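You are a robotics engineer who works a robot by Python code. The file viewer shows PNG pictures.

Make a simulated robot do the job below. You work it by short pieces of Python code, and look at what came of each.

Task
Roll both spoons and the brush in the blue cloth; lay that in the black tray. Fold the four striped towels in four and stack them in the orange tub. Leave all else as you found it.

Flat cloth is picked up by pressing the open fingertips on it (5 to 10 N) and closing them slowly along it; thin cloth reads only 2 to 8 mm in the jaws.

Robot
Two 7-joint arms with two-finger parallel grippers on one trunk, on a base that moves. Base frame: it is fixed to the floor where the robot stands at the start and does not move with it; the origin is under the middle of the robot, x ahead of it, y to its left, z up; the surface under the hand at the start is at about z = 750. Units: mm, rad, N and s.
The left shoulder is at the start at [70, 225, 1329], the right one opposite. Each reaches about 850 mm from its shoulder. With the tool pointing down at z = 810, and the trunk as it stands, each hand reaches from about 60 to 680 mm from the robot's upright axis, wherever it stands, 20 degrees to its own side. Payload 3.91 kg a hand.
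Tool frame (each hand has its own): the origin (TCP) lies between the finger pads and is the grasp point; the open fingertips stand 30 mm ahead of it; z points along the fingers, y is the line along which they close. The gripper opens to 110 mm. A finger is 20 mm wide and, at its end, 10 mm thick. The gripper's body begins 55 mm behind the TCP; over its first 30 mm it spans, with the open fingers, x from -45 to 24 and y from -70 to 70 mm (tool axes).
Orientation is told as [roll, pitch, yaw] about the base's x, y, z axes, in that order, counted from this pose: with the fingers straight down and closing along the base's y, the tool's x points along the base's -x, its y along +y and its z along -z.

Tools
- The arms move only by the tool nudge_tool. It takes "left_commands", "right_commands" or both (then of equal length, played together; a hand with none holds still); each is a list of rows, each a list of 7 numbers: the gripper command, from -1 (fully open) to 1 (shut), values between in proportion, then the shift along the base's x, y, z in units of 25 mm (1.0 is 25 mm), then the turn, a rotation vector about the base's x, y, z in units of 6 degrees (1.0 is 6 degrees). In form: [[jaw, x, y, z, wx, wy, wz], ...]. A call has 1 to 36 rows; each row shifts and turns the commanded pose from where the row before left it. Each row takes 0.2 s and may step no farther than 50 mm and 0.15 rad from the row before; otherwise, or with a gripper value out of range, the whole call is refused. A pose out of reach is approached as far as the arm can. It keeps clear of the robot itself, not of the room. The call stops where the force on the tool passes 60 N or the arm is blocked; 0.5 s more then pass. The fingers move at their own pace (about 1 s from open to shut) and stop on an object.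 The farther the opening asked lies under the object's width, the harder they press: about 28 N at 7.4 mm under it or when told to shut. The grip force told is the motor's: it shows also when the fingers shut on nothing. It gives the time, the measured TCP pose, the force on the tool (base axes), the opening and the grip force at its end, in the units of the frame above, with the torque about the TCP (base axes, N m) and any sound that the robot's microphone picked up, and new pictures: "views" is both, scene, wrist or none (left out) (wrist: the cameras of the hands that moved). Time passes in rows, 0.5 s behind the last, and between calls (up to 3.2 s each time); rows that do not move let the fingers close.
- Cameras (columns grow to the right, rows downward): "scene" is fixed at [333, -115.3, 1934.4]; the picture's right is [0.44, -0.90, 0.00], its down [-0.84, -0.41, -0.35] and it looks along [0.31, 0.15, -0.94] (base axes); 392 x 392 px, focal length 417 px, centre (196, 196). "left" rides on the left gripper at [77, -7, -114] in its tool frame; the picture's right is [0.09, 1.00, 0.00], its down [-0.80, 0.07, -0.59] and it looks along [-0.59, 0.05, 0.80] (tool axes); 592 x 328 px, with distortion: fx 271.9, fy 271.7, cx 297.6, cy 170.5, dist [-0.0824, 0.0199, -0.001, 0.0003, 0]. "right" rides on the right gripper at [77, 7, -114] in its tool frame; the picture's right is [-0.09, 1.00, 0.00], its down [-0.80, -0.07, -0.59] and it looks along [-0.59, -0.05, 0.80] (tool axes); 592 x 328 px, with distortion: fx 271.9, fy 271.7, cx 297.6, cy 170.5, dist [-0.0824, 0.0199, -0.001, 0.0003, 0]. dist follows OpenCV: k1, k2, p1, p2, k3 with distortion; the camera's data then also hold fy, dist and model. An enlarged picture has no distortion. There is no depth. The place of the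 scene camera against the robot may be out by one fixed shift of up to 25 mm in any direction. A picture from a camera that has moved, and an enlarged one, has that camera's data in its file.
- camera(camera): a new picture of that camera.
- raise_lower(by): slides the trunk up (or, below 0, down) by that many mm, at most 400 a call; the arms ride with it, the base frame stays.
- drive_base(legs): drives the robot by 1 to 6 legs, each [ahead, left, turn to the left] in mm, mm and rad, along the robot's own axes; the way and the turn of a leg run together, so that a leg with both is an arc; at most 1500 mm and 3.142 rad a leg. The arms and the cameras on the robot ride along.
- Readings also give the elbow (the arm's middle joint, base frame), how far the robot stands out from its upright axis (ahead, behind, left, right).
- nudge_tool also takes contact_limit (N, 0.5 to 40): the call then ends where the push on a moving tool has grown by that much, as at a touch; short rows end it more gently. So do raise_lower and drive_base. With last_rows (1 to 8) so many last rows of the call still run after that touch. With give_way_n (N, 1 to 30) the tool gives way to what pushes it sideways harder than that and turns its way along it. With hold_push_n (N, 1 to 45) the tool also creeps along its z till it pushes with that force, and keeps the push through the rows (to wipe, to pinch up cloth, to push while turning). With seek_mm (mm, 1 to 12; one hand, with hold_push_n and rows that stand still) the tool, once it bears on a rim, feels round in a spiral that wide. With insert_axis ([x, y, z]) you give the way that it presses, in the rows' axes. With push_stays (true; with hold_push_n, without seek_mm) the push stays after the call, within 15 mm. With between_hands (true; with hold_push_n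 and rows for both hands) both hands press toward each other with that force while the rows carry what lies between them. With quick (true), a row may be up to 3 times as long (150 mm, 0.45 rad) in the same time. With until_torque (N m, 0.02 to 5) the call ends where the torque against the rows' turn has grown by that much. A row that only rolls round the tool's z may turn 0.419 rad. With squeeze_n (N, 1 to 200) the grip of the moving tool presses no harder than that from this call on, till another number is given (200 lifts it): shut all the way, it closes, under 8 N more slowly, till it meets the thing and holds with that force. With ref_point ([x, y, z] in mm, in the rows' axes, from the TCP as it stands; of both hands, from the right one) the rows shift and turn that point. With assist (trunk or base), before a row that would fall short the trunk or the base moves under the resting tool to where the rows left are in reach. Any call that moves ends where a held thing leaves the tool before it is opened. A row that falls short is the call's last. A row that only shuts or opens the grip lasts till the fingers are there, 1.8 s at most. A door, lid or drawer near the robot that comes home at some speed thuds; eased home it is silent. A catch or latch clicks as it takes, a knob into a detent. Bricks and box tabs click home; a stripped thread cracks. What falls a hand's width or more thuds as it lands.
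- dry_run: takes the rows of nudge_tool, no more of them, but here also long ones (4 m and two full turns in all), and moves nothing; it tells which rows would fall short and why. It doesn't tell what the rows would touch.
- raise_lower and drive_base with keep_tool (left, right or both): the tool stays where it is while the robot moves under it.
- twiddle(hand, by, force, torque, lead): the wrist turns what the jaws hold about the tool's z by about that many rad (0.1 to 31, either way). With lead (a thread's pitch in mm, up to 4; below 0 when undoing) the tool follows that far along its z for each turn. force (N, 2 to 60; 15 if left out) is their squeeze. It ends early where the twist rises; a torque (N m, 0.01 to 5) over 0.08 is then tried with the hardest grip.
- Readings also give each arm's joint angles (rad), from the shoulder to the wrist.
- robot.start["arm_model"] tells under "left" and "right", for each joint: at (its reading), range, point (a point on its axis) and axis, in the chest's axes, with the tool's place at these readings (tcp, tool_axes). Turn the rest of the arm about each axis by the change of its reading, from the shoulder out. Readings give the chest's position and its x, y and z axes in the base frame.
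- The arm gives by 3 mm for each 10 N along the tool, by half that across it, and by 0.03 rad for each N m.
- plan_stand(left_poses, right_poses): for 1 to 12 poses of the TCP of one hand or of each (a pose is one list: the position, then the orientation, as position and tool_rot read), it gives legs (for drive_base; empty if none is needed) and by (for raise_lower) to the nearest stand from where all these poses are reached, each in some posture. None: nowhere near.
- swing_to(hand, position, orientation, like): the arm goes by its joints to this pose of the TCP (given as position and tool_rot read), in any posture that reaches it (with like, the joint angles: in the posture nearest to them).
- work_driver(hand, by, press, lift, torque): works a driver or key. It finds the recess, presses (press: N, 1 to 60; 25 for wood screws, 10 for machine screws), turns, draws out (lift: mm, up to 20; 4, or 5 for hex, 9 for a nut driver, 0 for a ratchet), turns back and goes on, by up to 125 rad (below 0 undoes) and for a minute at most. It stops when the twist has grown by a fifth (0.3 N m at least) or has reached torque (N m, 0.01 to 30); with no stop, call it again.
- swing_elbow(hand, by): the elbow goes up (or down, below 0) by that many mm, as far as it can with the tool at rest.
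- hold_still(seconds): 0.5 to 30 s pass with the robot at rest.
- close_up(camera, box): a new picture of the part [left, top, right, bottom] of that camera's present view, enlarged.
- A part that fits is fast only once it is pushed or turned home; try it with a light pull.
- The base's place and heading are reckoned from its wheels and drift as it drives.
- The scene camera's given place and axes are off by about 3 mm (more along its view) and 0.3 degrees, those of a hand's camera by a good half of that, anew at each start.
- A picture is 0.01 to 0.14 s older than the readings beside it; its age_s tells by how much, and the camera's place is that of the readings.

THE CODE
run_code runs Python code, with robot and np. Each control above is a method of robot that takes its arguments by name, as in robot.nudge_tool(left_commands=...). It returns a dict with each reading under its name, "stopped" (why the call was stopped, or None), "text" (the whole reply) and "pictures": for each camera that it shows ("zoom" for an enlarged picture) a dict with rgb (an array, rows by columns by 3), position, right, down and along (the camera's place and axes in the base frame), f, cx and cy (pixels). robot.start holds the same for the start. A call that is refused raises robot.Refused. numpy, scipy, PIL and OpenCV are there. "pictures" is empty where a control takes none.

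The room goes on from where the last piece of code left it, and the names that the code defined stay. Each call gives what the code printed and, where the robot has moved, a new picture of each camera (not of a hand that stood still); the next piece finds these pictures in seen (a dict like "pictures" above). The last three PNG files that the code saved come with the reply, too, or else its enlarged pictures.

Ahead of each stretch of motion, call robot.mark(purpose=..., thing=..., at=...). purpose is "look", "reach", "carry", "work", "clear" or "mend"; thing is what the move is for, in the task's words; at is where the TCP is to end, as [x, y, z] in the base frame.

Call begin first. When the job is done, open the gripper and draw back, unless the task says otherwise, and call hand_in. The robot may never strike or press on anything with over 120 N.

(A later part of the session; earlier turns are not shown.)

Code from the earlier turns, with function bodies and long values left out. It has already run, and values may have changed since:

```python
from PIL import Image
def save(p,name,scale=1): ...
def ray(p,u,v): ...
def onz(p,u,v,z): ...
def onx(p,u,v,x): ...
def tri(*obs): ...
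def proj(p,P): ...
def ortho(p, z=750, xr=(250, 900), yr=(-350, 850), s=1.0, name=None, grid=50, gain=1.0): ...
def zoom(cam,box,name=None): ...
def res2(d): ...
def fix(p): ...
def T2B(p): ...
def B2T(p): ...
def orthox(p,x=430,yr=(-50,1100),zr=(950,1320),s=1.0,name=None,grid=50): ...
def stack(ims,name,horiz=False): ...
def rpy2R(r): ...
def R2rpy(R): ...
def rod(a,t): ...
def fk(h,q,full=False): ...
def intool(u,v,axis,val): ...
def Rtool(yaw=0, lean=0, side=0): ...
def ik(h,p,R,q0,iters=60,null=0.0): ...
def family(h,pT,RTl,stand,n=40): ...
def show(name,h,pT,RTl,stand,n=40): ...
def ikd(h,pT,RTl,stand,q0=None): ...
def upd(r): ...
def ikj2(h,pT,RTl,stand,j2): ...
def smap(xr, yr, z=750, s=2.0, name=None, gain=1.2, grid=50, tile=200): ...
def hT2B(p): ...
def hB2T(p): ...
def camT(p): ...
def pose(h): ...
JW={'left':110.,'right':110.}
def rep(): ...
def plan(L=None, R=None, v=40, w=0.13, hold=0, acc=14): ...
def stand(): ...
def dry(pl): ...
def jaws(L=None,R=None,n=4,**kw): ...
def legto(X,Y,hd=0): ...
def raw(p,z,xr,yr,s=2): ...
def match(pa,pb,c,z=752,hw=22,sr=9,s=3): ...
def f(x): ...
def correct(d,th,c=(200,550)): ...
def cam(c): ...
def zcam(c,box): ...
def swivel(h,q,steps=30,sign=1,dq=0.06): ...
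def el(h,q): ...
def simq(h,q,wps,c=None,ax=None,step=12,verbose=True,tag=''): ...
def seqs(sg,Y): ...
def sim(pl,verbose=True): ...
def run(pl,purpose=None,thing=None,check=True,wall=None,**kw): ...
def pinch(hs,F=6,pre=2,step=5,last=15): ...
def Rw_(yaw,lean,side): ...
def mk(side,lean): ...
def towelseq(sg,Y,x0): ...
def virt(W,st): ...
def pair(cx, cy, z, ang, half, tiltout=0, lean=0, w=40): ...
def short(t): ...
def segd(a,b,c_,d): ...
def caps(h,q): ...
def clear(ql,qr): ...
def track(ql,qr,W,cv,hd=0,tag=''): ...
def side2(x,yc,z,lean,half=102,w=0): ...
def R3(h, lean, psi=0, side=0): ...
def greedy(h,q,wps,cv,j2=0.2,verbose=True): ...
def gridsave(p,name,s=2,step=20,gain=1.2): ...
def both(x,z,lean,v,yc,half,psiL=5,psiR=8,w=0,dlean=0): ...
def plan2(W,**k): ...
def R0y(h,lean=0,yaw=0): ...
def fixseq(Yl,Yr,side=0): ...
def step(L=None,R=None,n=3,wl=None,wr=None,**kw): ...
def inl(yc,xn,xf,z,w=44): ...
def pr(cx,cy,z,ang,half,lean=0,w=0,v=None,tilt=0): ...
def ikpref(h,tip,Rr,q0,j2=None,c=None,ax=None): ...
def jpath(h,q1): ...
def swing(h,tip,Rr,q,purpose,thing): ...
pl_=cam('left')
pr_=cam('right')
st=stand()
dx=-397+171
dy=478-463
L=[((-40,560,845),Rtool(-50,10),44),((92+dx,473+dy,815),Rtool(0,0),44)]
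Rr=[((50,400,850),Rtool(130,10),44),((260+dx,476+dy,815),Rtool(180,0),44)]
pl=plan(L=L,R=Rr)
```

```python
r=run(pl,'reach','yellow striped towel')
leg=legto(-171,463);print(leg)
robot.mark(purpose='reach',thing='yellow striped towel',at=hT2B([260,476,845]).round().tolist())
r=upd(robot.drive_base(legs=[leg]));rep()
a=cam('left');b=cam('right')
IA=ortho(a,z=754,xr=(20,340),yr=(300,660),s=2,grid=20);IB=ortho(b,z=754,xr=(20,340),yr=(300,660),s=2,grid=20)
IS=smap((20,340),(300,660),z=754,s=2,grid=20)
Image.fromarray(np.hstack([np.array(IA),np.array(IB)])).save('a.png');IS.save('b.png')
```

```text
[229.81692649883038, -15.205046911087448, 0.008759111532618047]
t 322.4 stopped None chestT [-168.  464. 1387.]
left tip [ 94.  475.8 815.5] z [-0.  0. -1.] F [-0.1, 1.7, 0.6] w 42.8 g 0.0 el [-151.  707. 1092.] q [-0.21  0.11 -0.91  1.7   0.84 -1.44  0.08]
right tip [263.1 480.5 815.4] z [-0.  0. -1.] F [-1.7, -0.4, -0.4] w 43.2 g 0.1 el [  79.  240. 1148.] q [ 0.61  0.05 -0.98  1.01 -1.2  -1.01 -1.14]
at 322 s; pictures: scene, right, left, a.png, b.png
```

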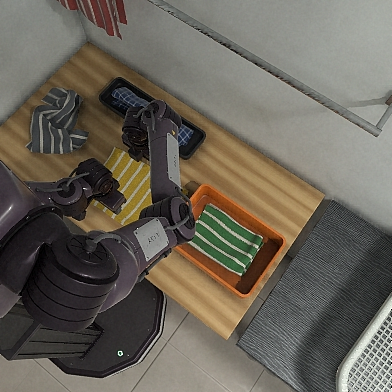

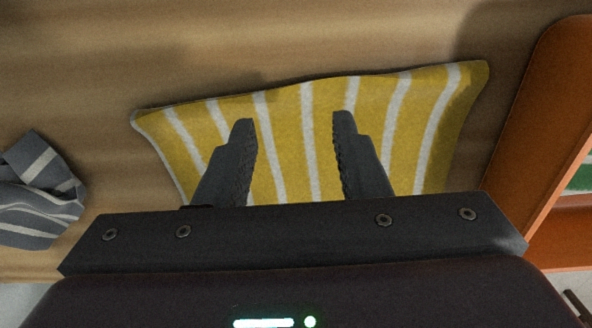

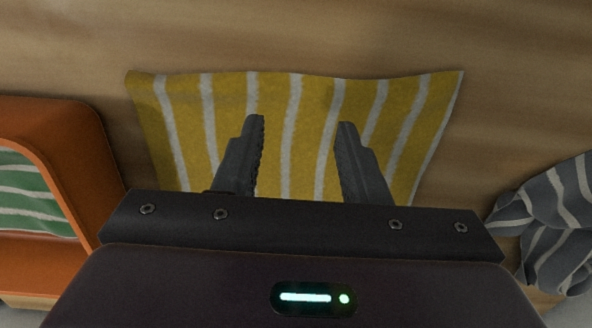

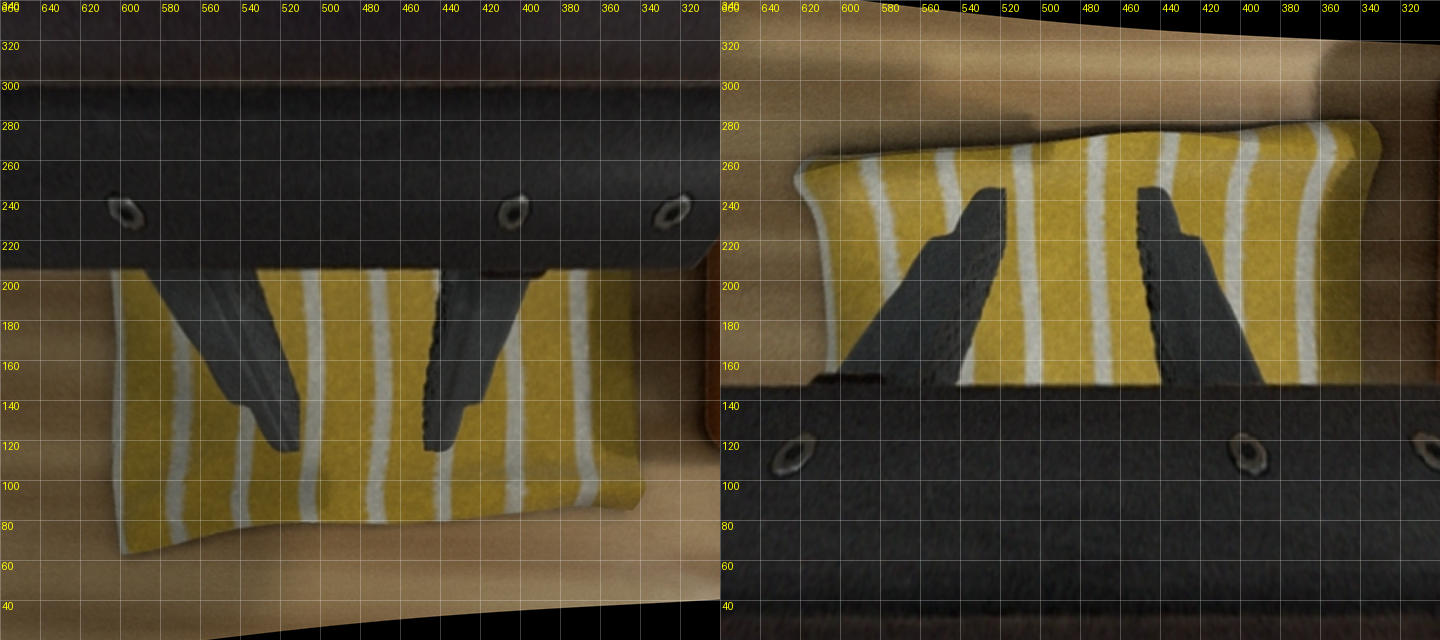

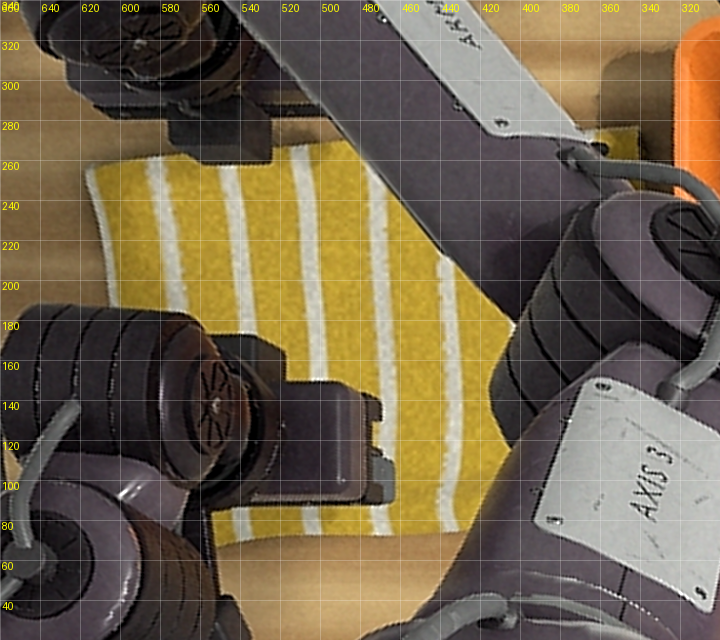

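```python
pl=plan(L=[((93,475,775),Rtool(0,0),42,20),((93,475,757),Rtool(0,0),42,8)],R=[((260,476,775),Rtool(180,0),42,20),((260,476,757),Rtool(180,0),42,8)])
r=run(pl,'reach','yellow striped towel');rep()
r=pinch(['left','right'],F=7);rep()
a=cam('left');b=cam('right')
Image.fromarray(np.vstack([a['rgb'],b['rgb']])).resize((1184,1312)).save('b.png')
```

```text
t 324.6 stopped None chestT [-168.  464. 1387.]
left tip [ 92.6 475.  757. ] z [ 0. -0. -1.] F [-0.7, 0.0, 0.8] w 42.8 g 0.1 el [-174.  668. 1096.] q [-0.29 -0.02 -0.72  1.51  0.67 -1.23  0.06]
right tip [259.6 475.9 757. ] z [-0. -0. -1.] F [-0.4, -1.6, 1.2] w 42.0 g 0.0 el [  78.  250. 1147.] q [ 0.61  0.02 -1.1   0.83 -0.95 -0.88 -1.32]
t 327.9 stopped None chestT [-170.  464. 1387.]
left tip [ 93.1 474.9 753. ] z [ 0. -0. -1.] F [-1.5, 2.4, 8.4] w 2.4 g 28.1 el [-173.  666. 1096.] q [-0.29 -0.03 -0.72  1.49  0.66 -1.21  0.06]
right tip [260.6 477.6 752.1] z [ 0.01  0.   -1.  ] F [0.6, -1.7, 4.9] w 2.0 g 28.4 el [  77.  252. 1147.] q [ 0.61  0.01 -1.11  0.81 -0.92 -0.86 -1.33]
at 328 s; pictures: scene, right, left, b.png
```

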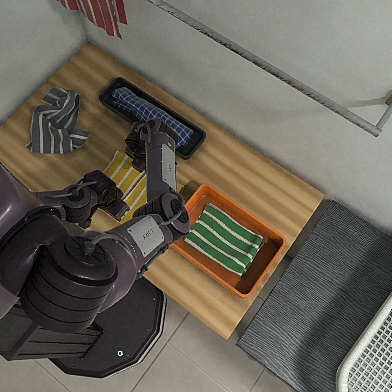

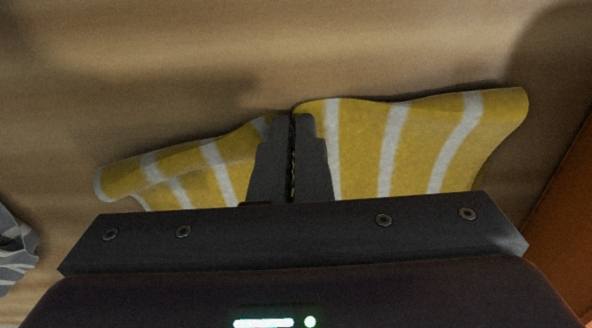

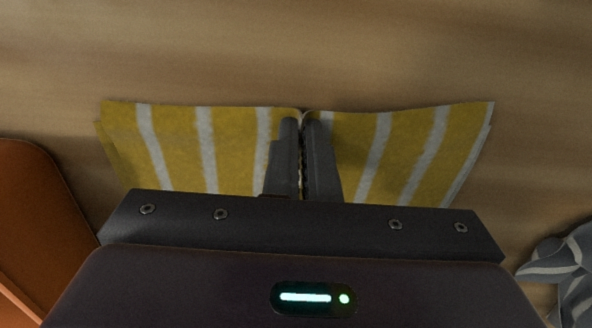

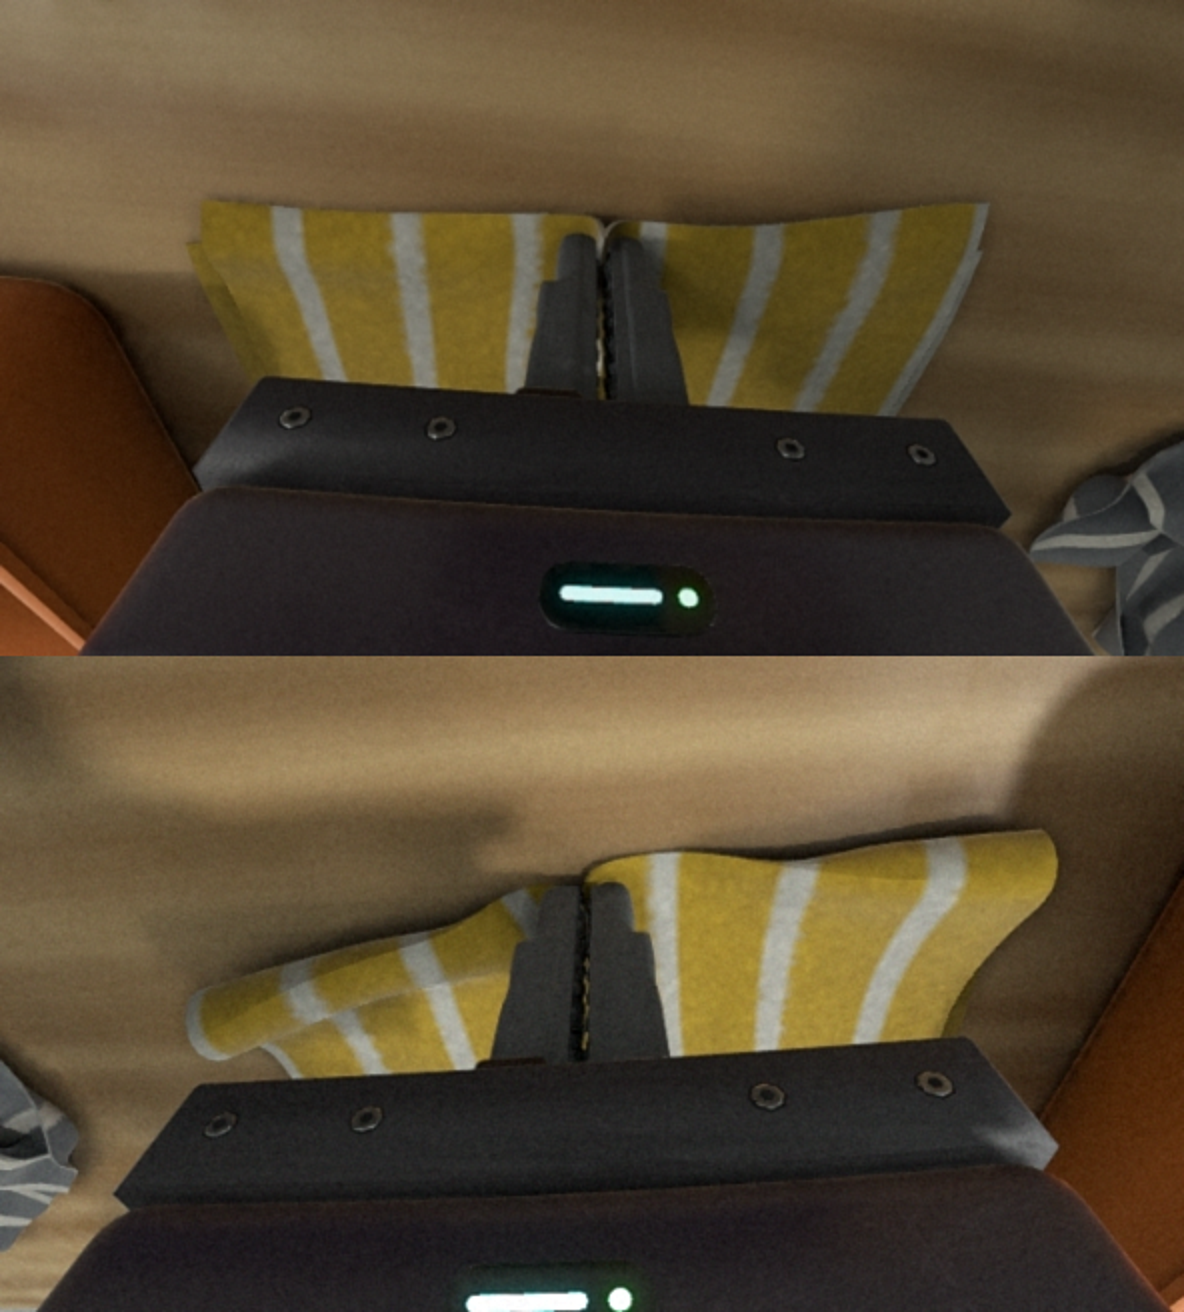

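```python
a=zcam('left',[250,85,350,155]);b=zcam('right',[240,80,340,150])
Image.fromarray(np.vstack([a['rgb'],b['rgb']])).save('a.png')
a=cam('left');b=cam('right')
IA=ortho(a,z=754,xr=(20,340),yr=(300,660),s=2,grid=20);IB=ortho(b,z=754,xr=(20,340),yr=(300,660),s=2,grid=20)
Image.fromarray(np.hstack([np.array(IA),np.array(IB)])).save('b.png')
```

```text
at 328 s; pictures: a.png, b.png
```

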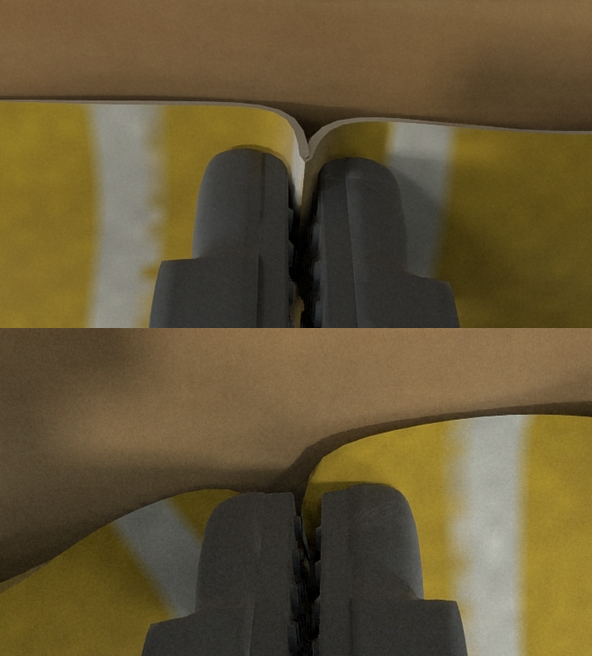

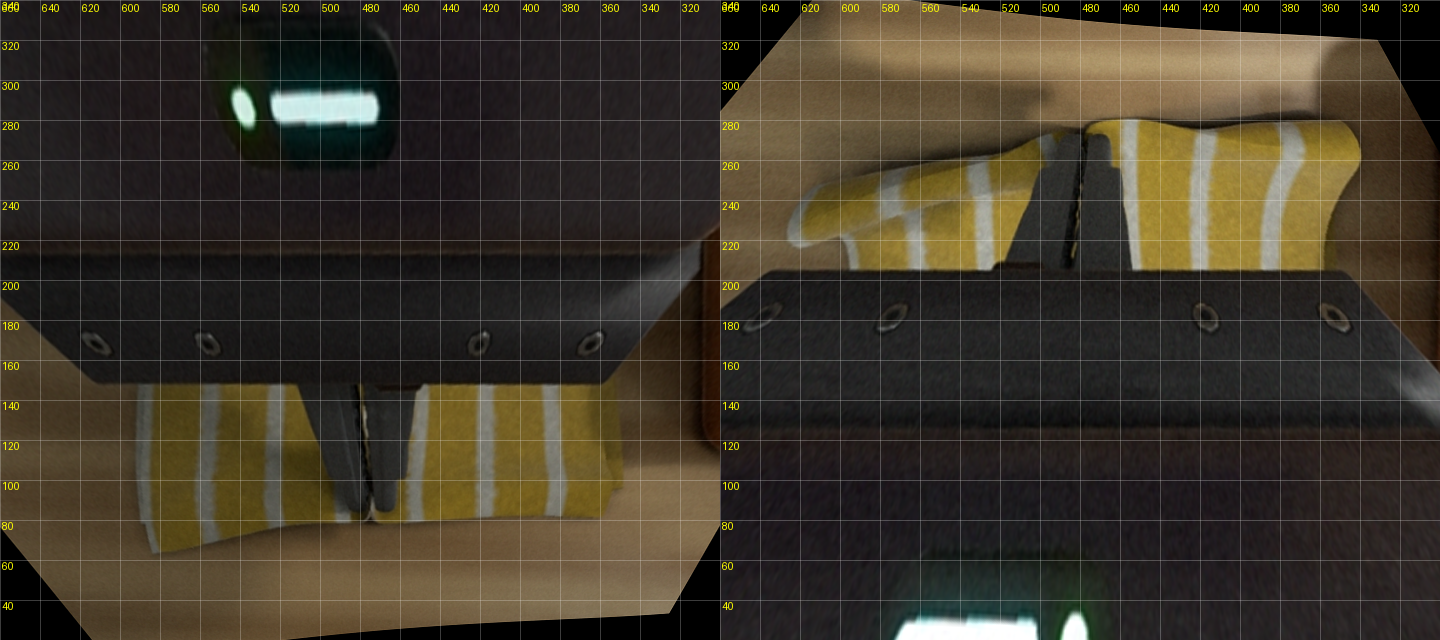

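```python
pl=plan(L=[((93,475,758),None,0,2),((93,475,800),None,0,12)],R=[((260,477,757),None,0,2),((260,477,800),None,0,12)])
r=run(pl,'work','yellow striped towel');rep()
a=cam('left');b=cam('right')
Image.fromarray(np.vstack([a['rgb'],b['rgb']])).resize((1184,1312)).save('b.png')
```

```text
t 329.8 stopped None chestT [-169.  464. 1387.]
left tip [ 92.1 475.4 797.8] z [ 0. -0. -1.] F [-0.5, 0.2, -0.4] w 2.4 g 28.0 el [-163.  695. 1093.] q [-0.25  0.07 -0.85  1.65  0.79 -1.36  0.06]
right tip [258.9 474.9 796.9] z [ 0.  0. -1.] F [-0.5, -0.9, 0.3] w 2.0 g 28.1 el [  77.  235. 1146.] q [ 0.61  0.07 -1.03  0.99 -1.12 -0.96 -1.18]
at 330 s; pictures: scene, right, left, b.png
```

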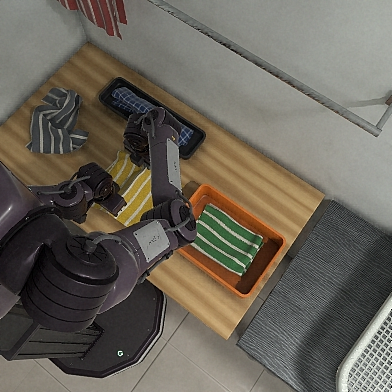

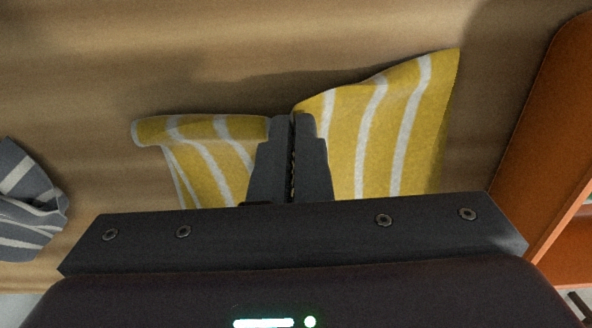

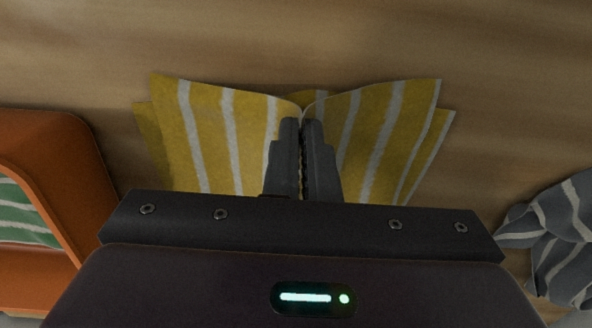

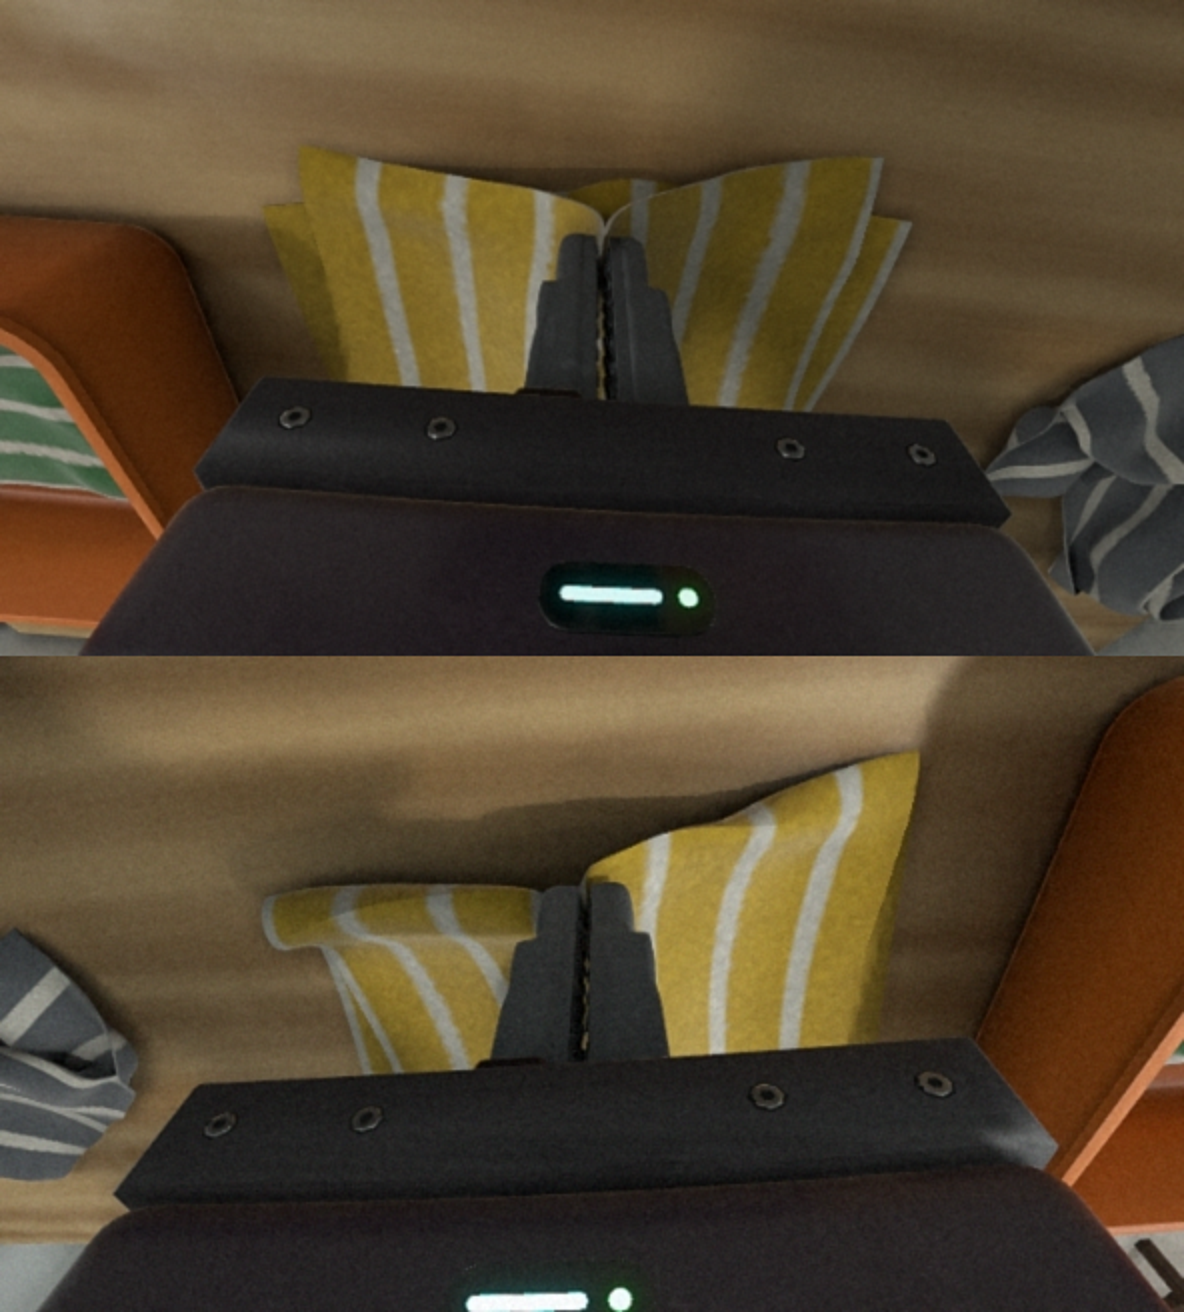

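```python
a=zcam('left',[110,40,480,245]);b=zcam('right',[110,30,480,235])
IA=ortho(a,z=753,xr=(40,200),yr=(330,620),s=4,grid=20,gain=1.5,name='a.png')
z=zcam('left',[240,65,370,137]);Image.fromarray(np.clip(z['rgb']*1.6,0,255).astype(np.uint8)).resize((1184,656)).save('b.png')
IS=smap((20,340),(300,660),z=754,s=2.5,grid=20,name='c.png')
```

```text
at 330 s; pictures: a.png, b.png, c.png
```

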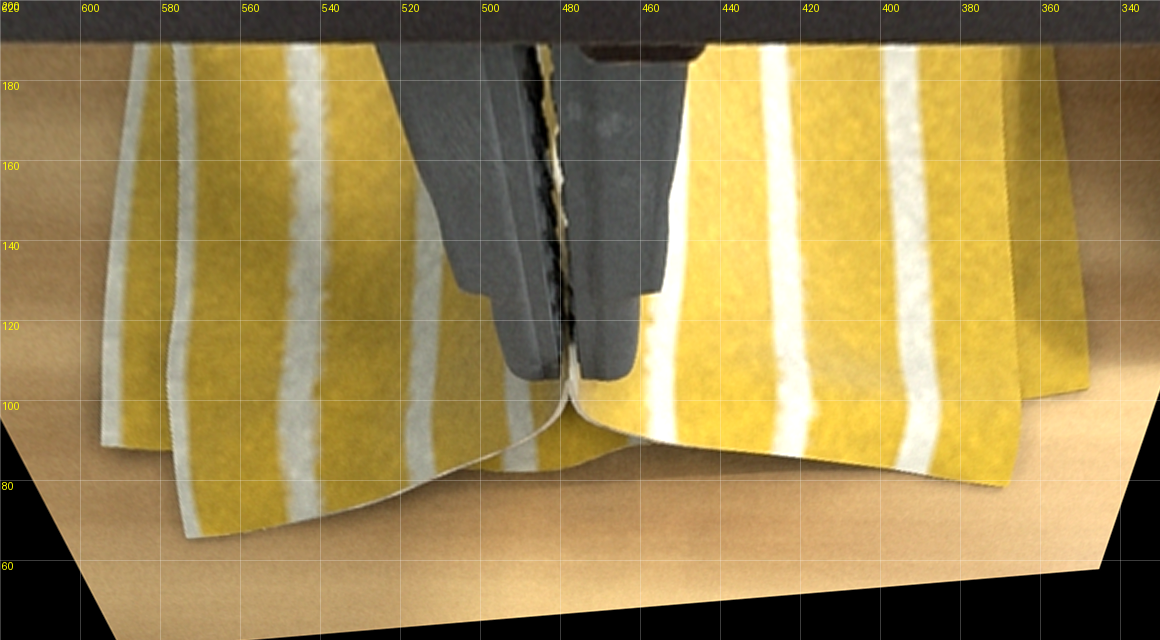

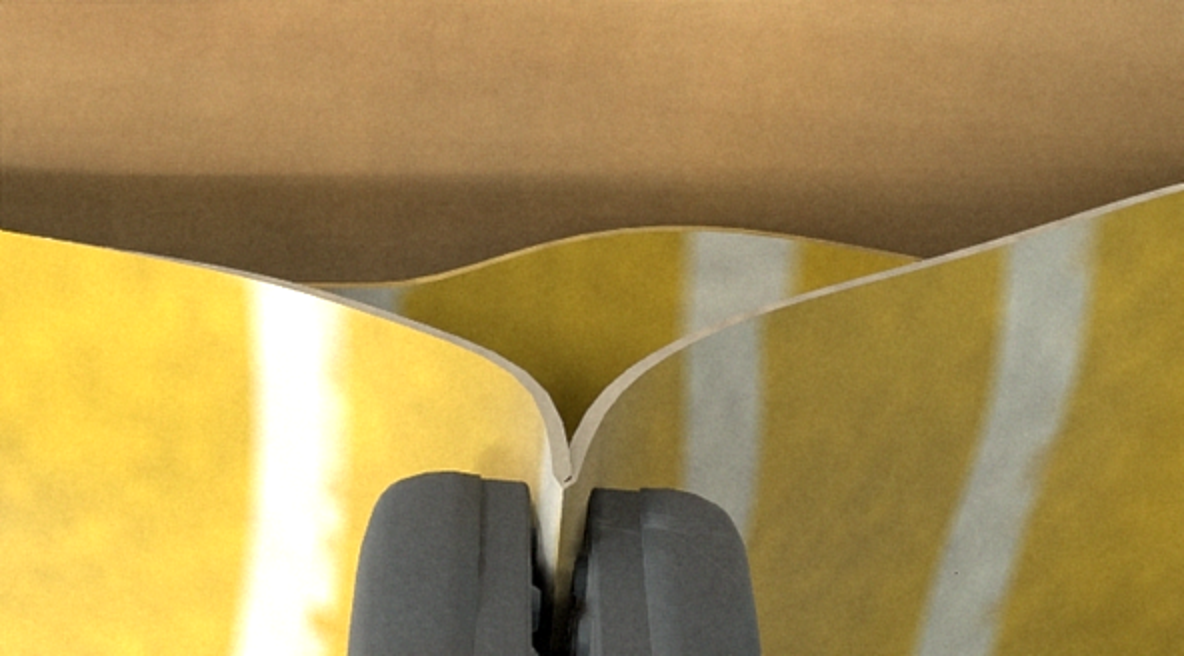

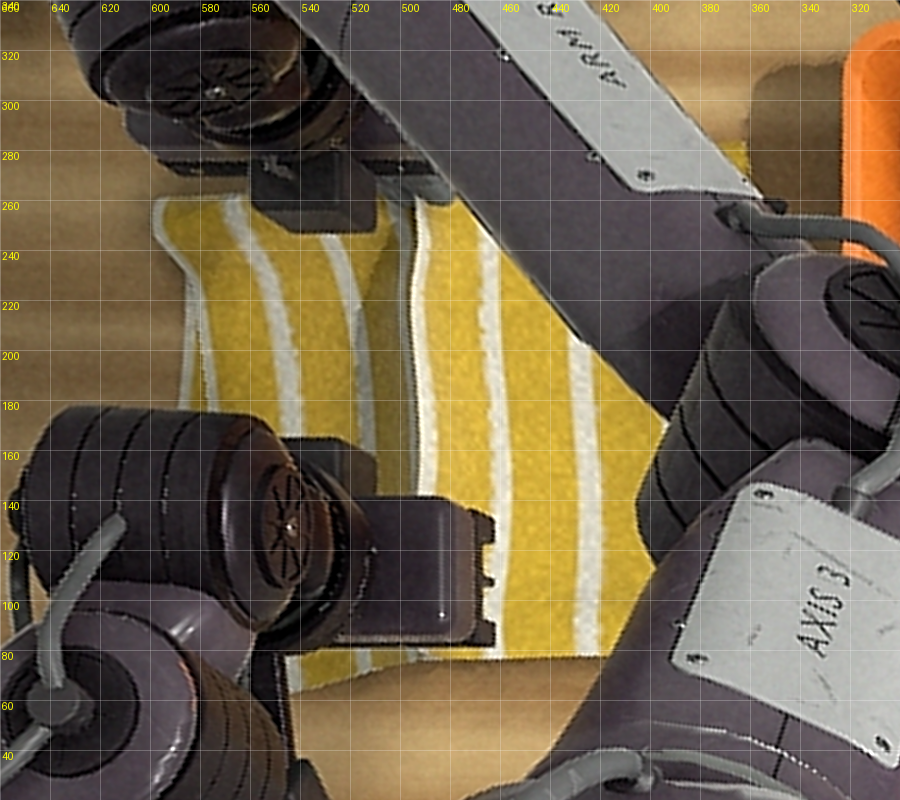

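```python
pl=plan(L=[((98,465,770),None,0,12),((98,465,757),None,0,6)],R=[((260,476,772),None,0,12),((260,476,762),None,0,6)])
r=run(pl,'mend','yellow striped towel');rep()
a=cam('left');ortho(a,z=753,xr=(40,200),yr=(330,620),s=3,grid=20,gain=1.5,name='a.png')
z=zcam('left',[200,65,400,176]);Image.fromarray(np.clip(z['rgb']*1.6,0,255).astype(np.uint8)).resize((1184,656)).save('b.png')
```

```text
t 331.6 stopped None chestT [-168.  463. 1387.]
left tip [ 98.1 464.4 757. ] z [ 0. -0. -1.] F [-1.2, 1.3, 0.2] w 2.4 g 28.1 el [-166.  663. 1095.] q [-0.26 -0.04 -0.74  1.48  0.67 -1.23  0.07]
right tip [260.3 476.3 761.7] z [ 0.  0. -1.] F [0.2, -1.2, 2.0] w 2.0 g 28.3 el [  78.  247. 1148.] q [ 0.62  0.03 -1.1   0.85 -0.97 -0.88 -1.29]
at 332 s; pictures: scene, right, left, a.png, b.png
```

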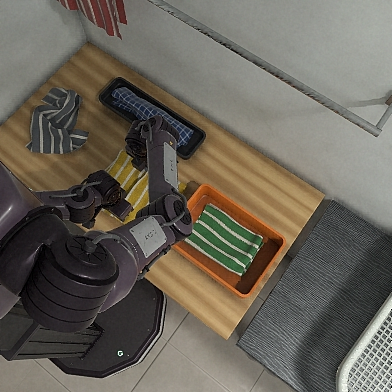

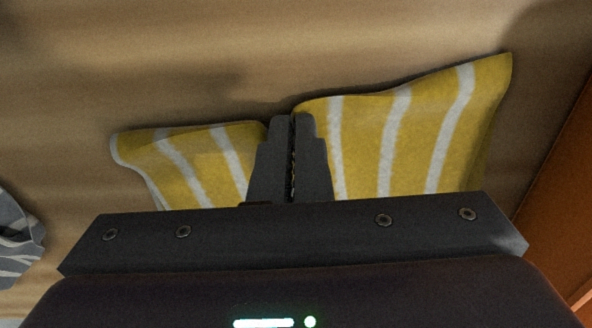

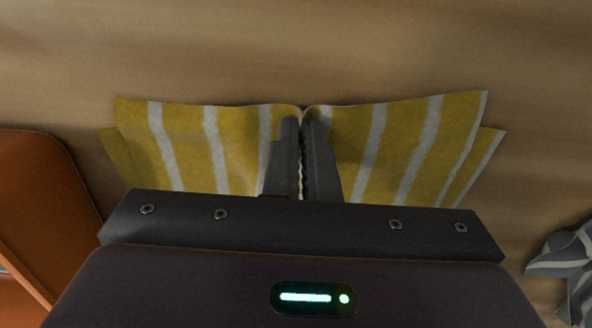

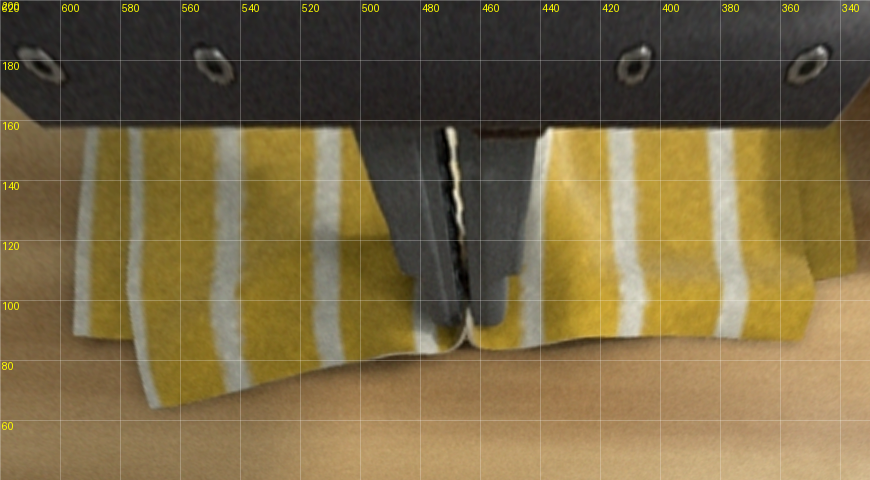

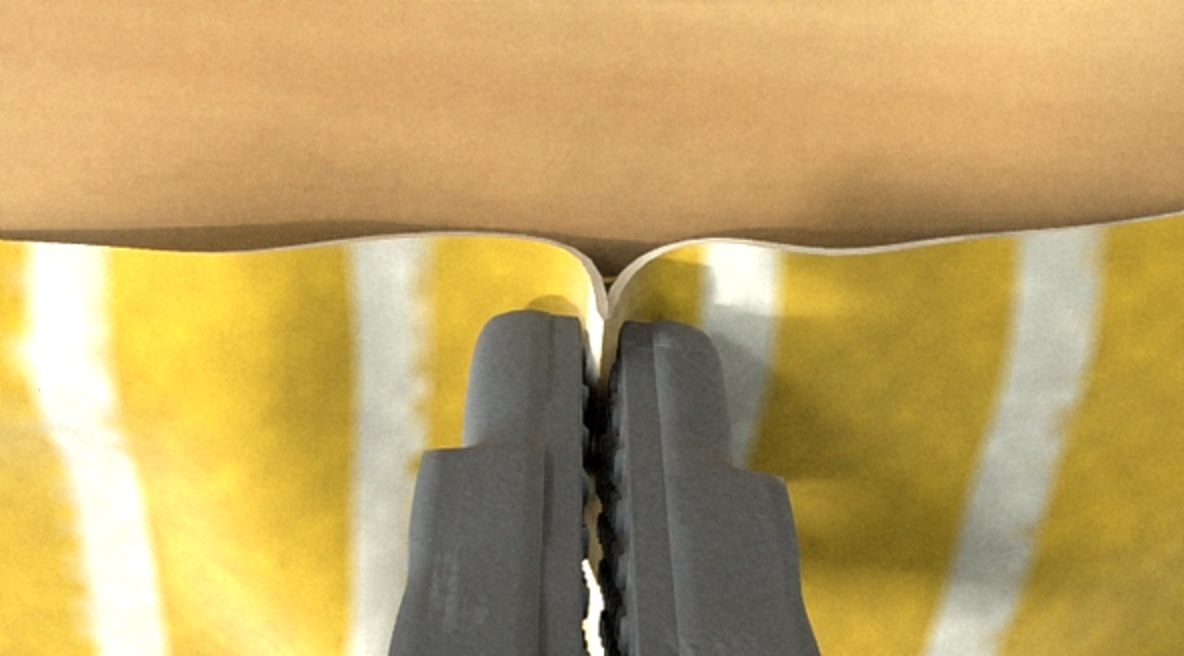

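```python
robot.mark(purpose='mend',thing='yellow striped towel',at=hT2B([104,465,785]).round().tolist())
step(L=(6,0,-1),n=2)
rows=[[float(1-x/55),0,0,0,0,0,0] for x in [0,0,14,20,26,32,38,42]]
r=upd(robot.nudge_tool(left_commands=rows,hold_push_n=3));JW['left']=42;rep()
a=cam('left');ortho(a,z=753,xr=(40,200),yr=(320,620),s=3,grid=20,gain=1.5,name='a.png')
z=zcam('left',[200,65,400,176]);Image.fromarray(np.clip(z['rgb']*1.6,0,255).astype(np.uint8)).resize((1184,656)).save('b.png')
```

```text
t 344.7 stopped None chestT [-169.  463. 1387.]
left tip [104.4 464.4 753.2] z [-0. -0. -1.] F [0.1, 1.5, 3.6] w 41.6 g 0.1 el [-161.  658. 1094.] q [-0.25 -0.06 -0.72  1.45  0.65 -1.23  0.07]
right tip [260.  476.2 761.7] z [ 0.  0. -1.] F [0.1, -1.2, 1.9] w 2.0 g 27.9 el [  78.  247. 1148.] q [ 0.62  0.03 -1.1   0.85 -0.97 -0.88 -1.29]
at 345 s; pictures: scene, left, a.png, b.png
```

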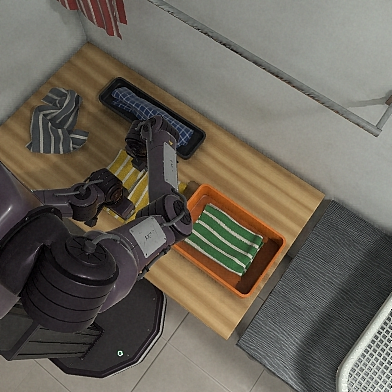

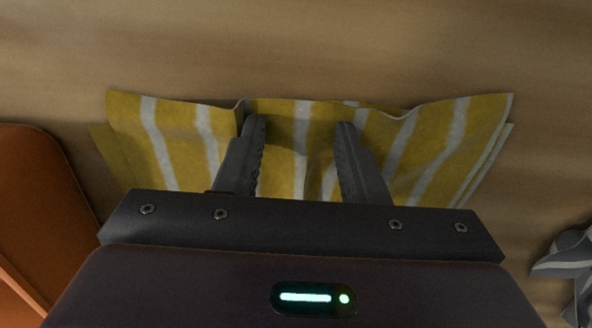

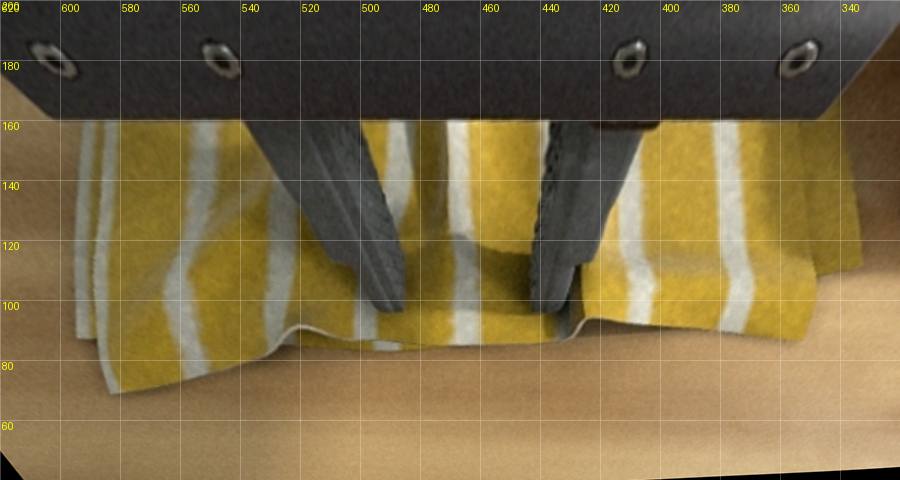

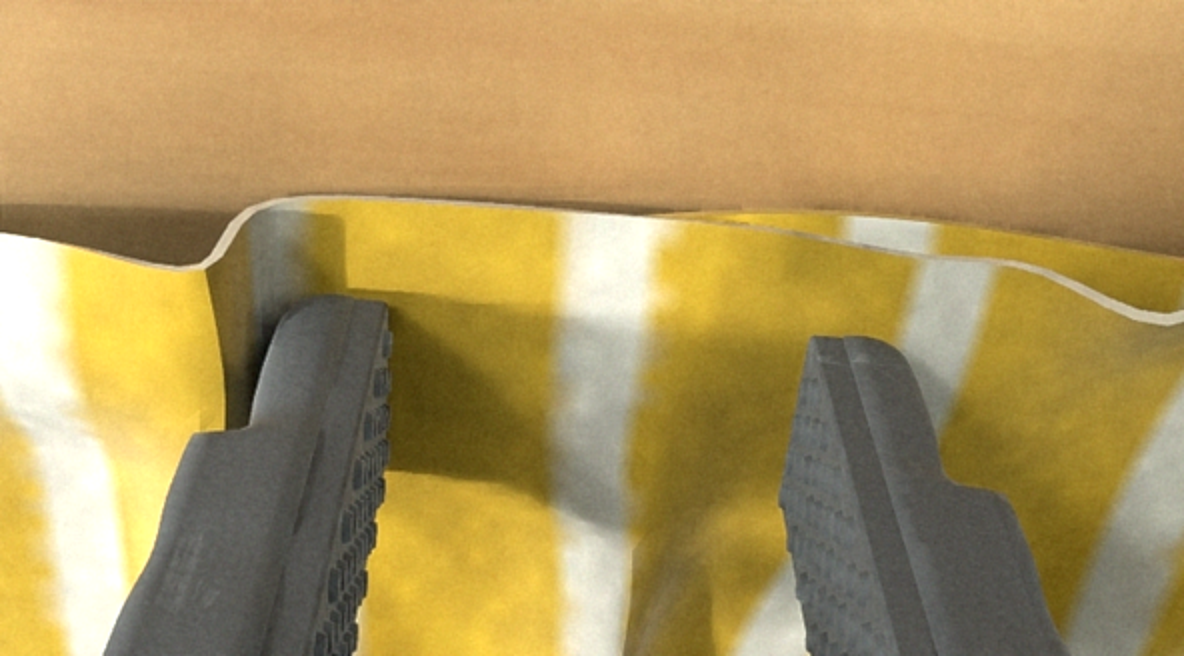

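```python
pl=plan(L=[((105,464,760),None,44,5),((110,463,761),None,58,3),((110,463,756),None,58,4)])
r=run(pl,'mend','yellow striped towel')
r=pinch(['left'],F=9,step=4,last=13);rep()
a=cam('left');ortho(a,z=753,xr=(40,200),yr=(320,620),s=3,grid=20,gain=1.5,name='a.png')
z=zcam('left',[200,65,400,176]);Image.fromarray(np.clip(z['rgb']*1.6,0,255).astype(np.uint8)).resize((1184,656)).save('b.png')
```

```text
t 356.8 stopped None chestT [-169.  463. 1387.]
left tip [111.  461.2 752.8] z [ 0. -0. -1.] F [0.6, -0.5, 9.3] w 4.4 g 6.3 el [-157.  653. 1094.] q [-0.24 -0.07 -0.71  1.43  0.65 -1.22  0.08]
right tip [260.1 476.3 761.8] z [ 0.  0. -1.] F [-0.7, -1.6, 2.0] w 2.0 g 28.2 el [  78.  247. 1148.] q [ 0.62  0.03 -1.1   0.85 -0.97 -0.88 -1.29]
at 357 s; pictures: scene, left, a.png, b.png
```

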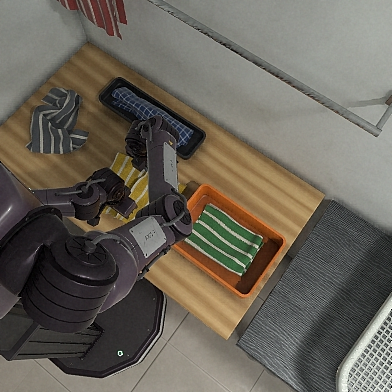

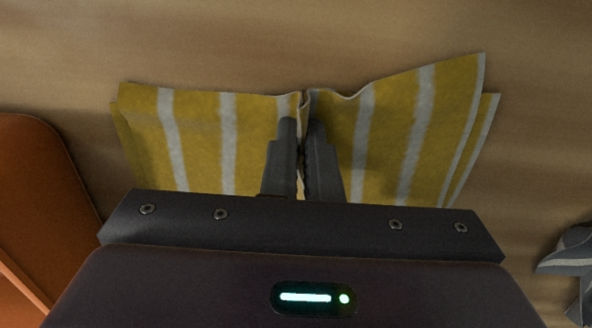

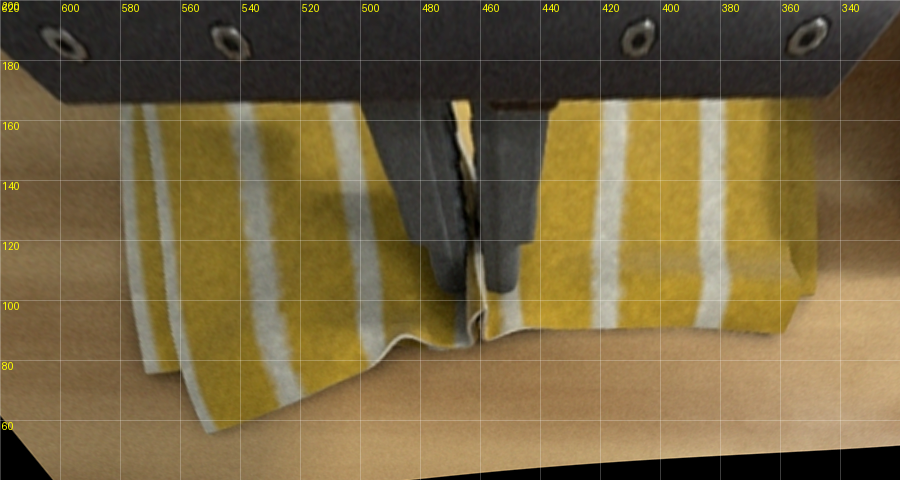

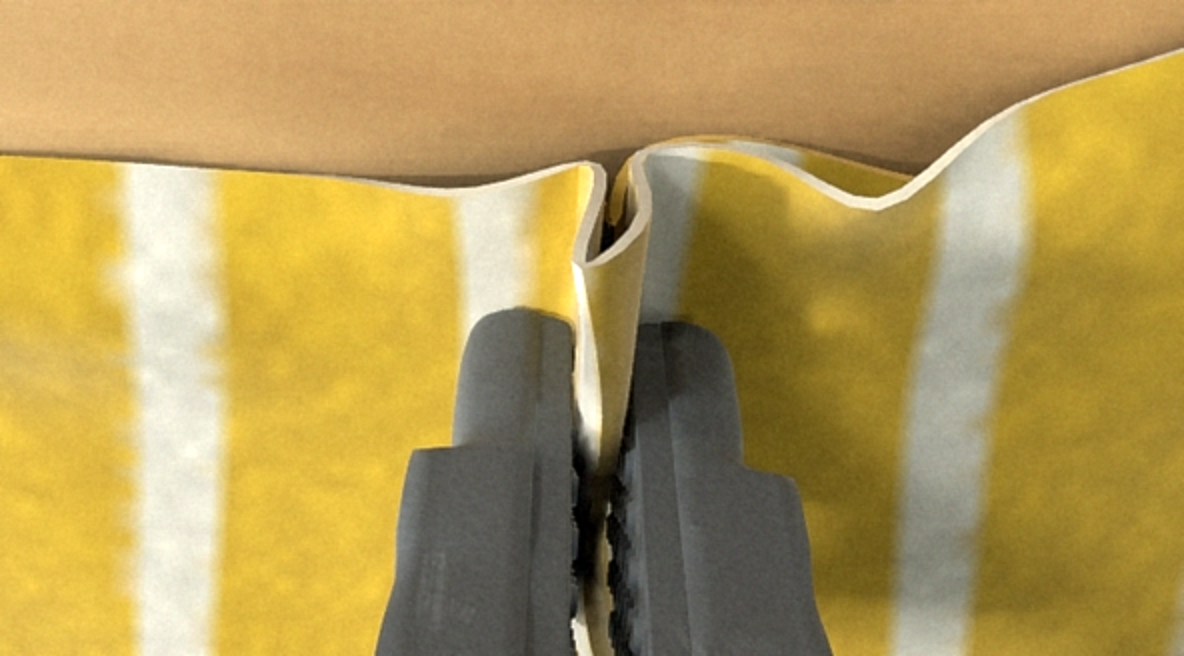

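```python
pl=plan(L=[((111,461,759),None,0,1.5),((109,464,790),None,0,10),((107,468,840),None,0,18)],R=[((260,476,766),None,0,1.5),((260,474,792),None,0,10),((260,471,840),None,0,18)])
r=run(pl,'work','yellow striped towel');rep()
a=cam('left');b=cam('right')
Image.fromarray(np.vstack([a['rgb'],b['rgb']])).resize((1184,1312)).save('b.png')
```

```text
t 359.4 stopped None chestT [-168.  464. 1387.]
left tip [105.6 469.8 836.3] z [ 0.  0. -1.] F [0.7, 1.7, -0.4] w 4.0 g 6.2 el [-132.  714. 1089.] q [-0.14  0.14 -0.96  1.73  0.87 -1.52  0.11]
right tip [260.7 470.7 839.7] z [ 0.  0. -1.] F [-0.4, -0.9, 0.6] w 2.0 g 27.6 el [  80.  229. 1149.] q [ 0.62  0.08 -0.95  1.11 -1.34 -1.02 -1.  ]
at 359 s; pictures: scene, right, left, b.png
```

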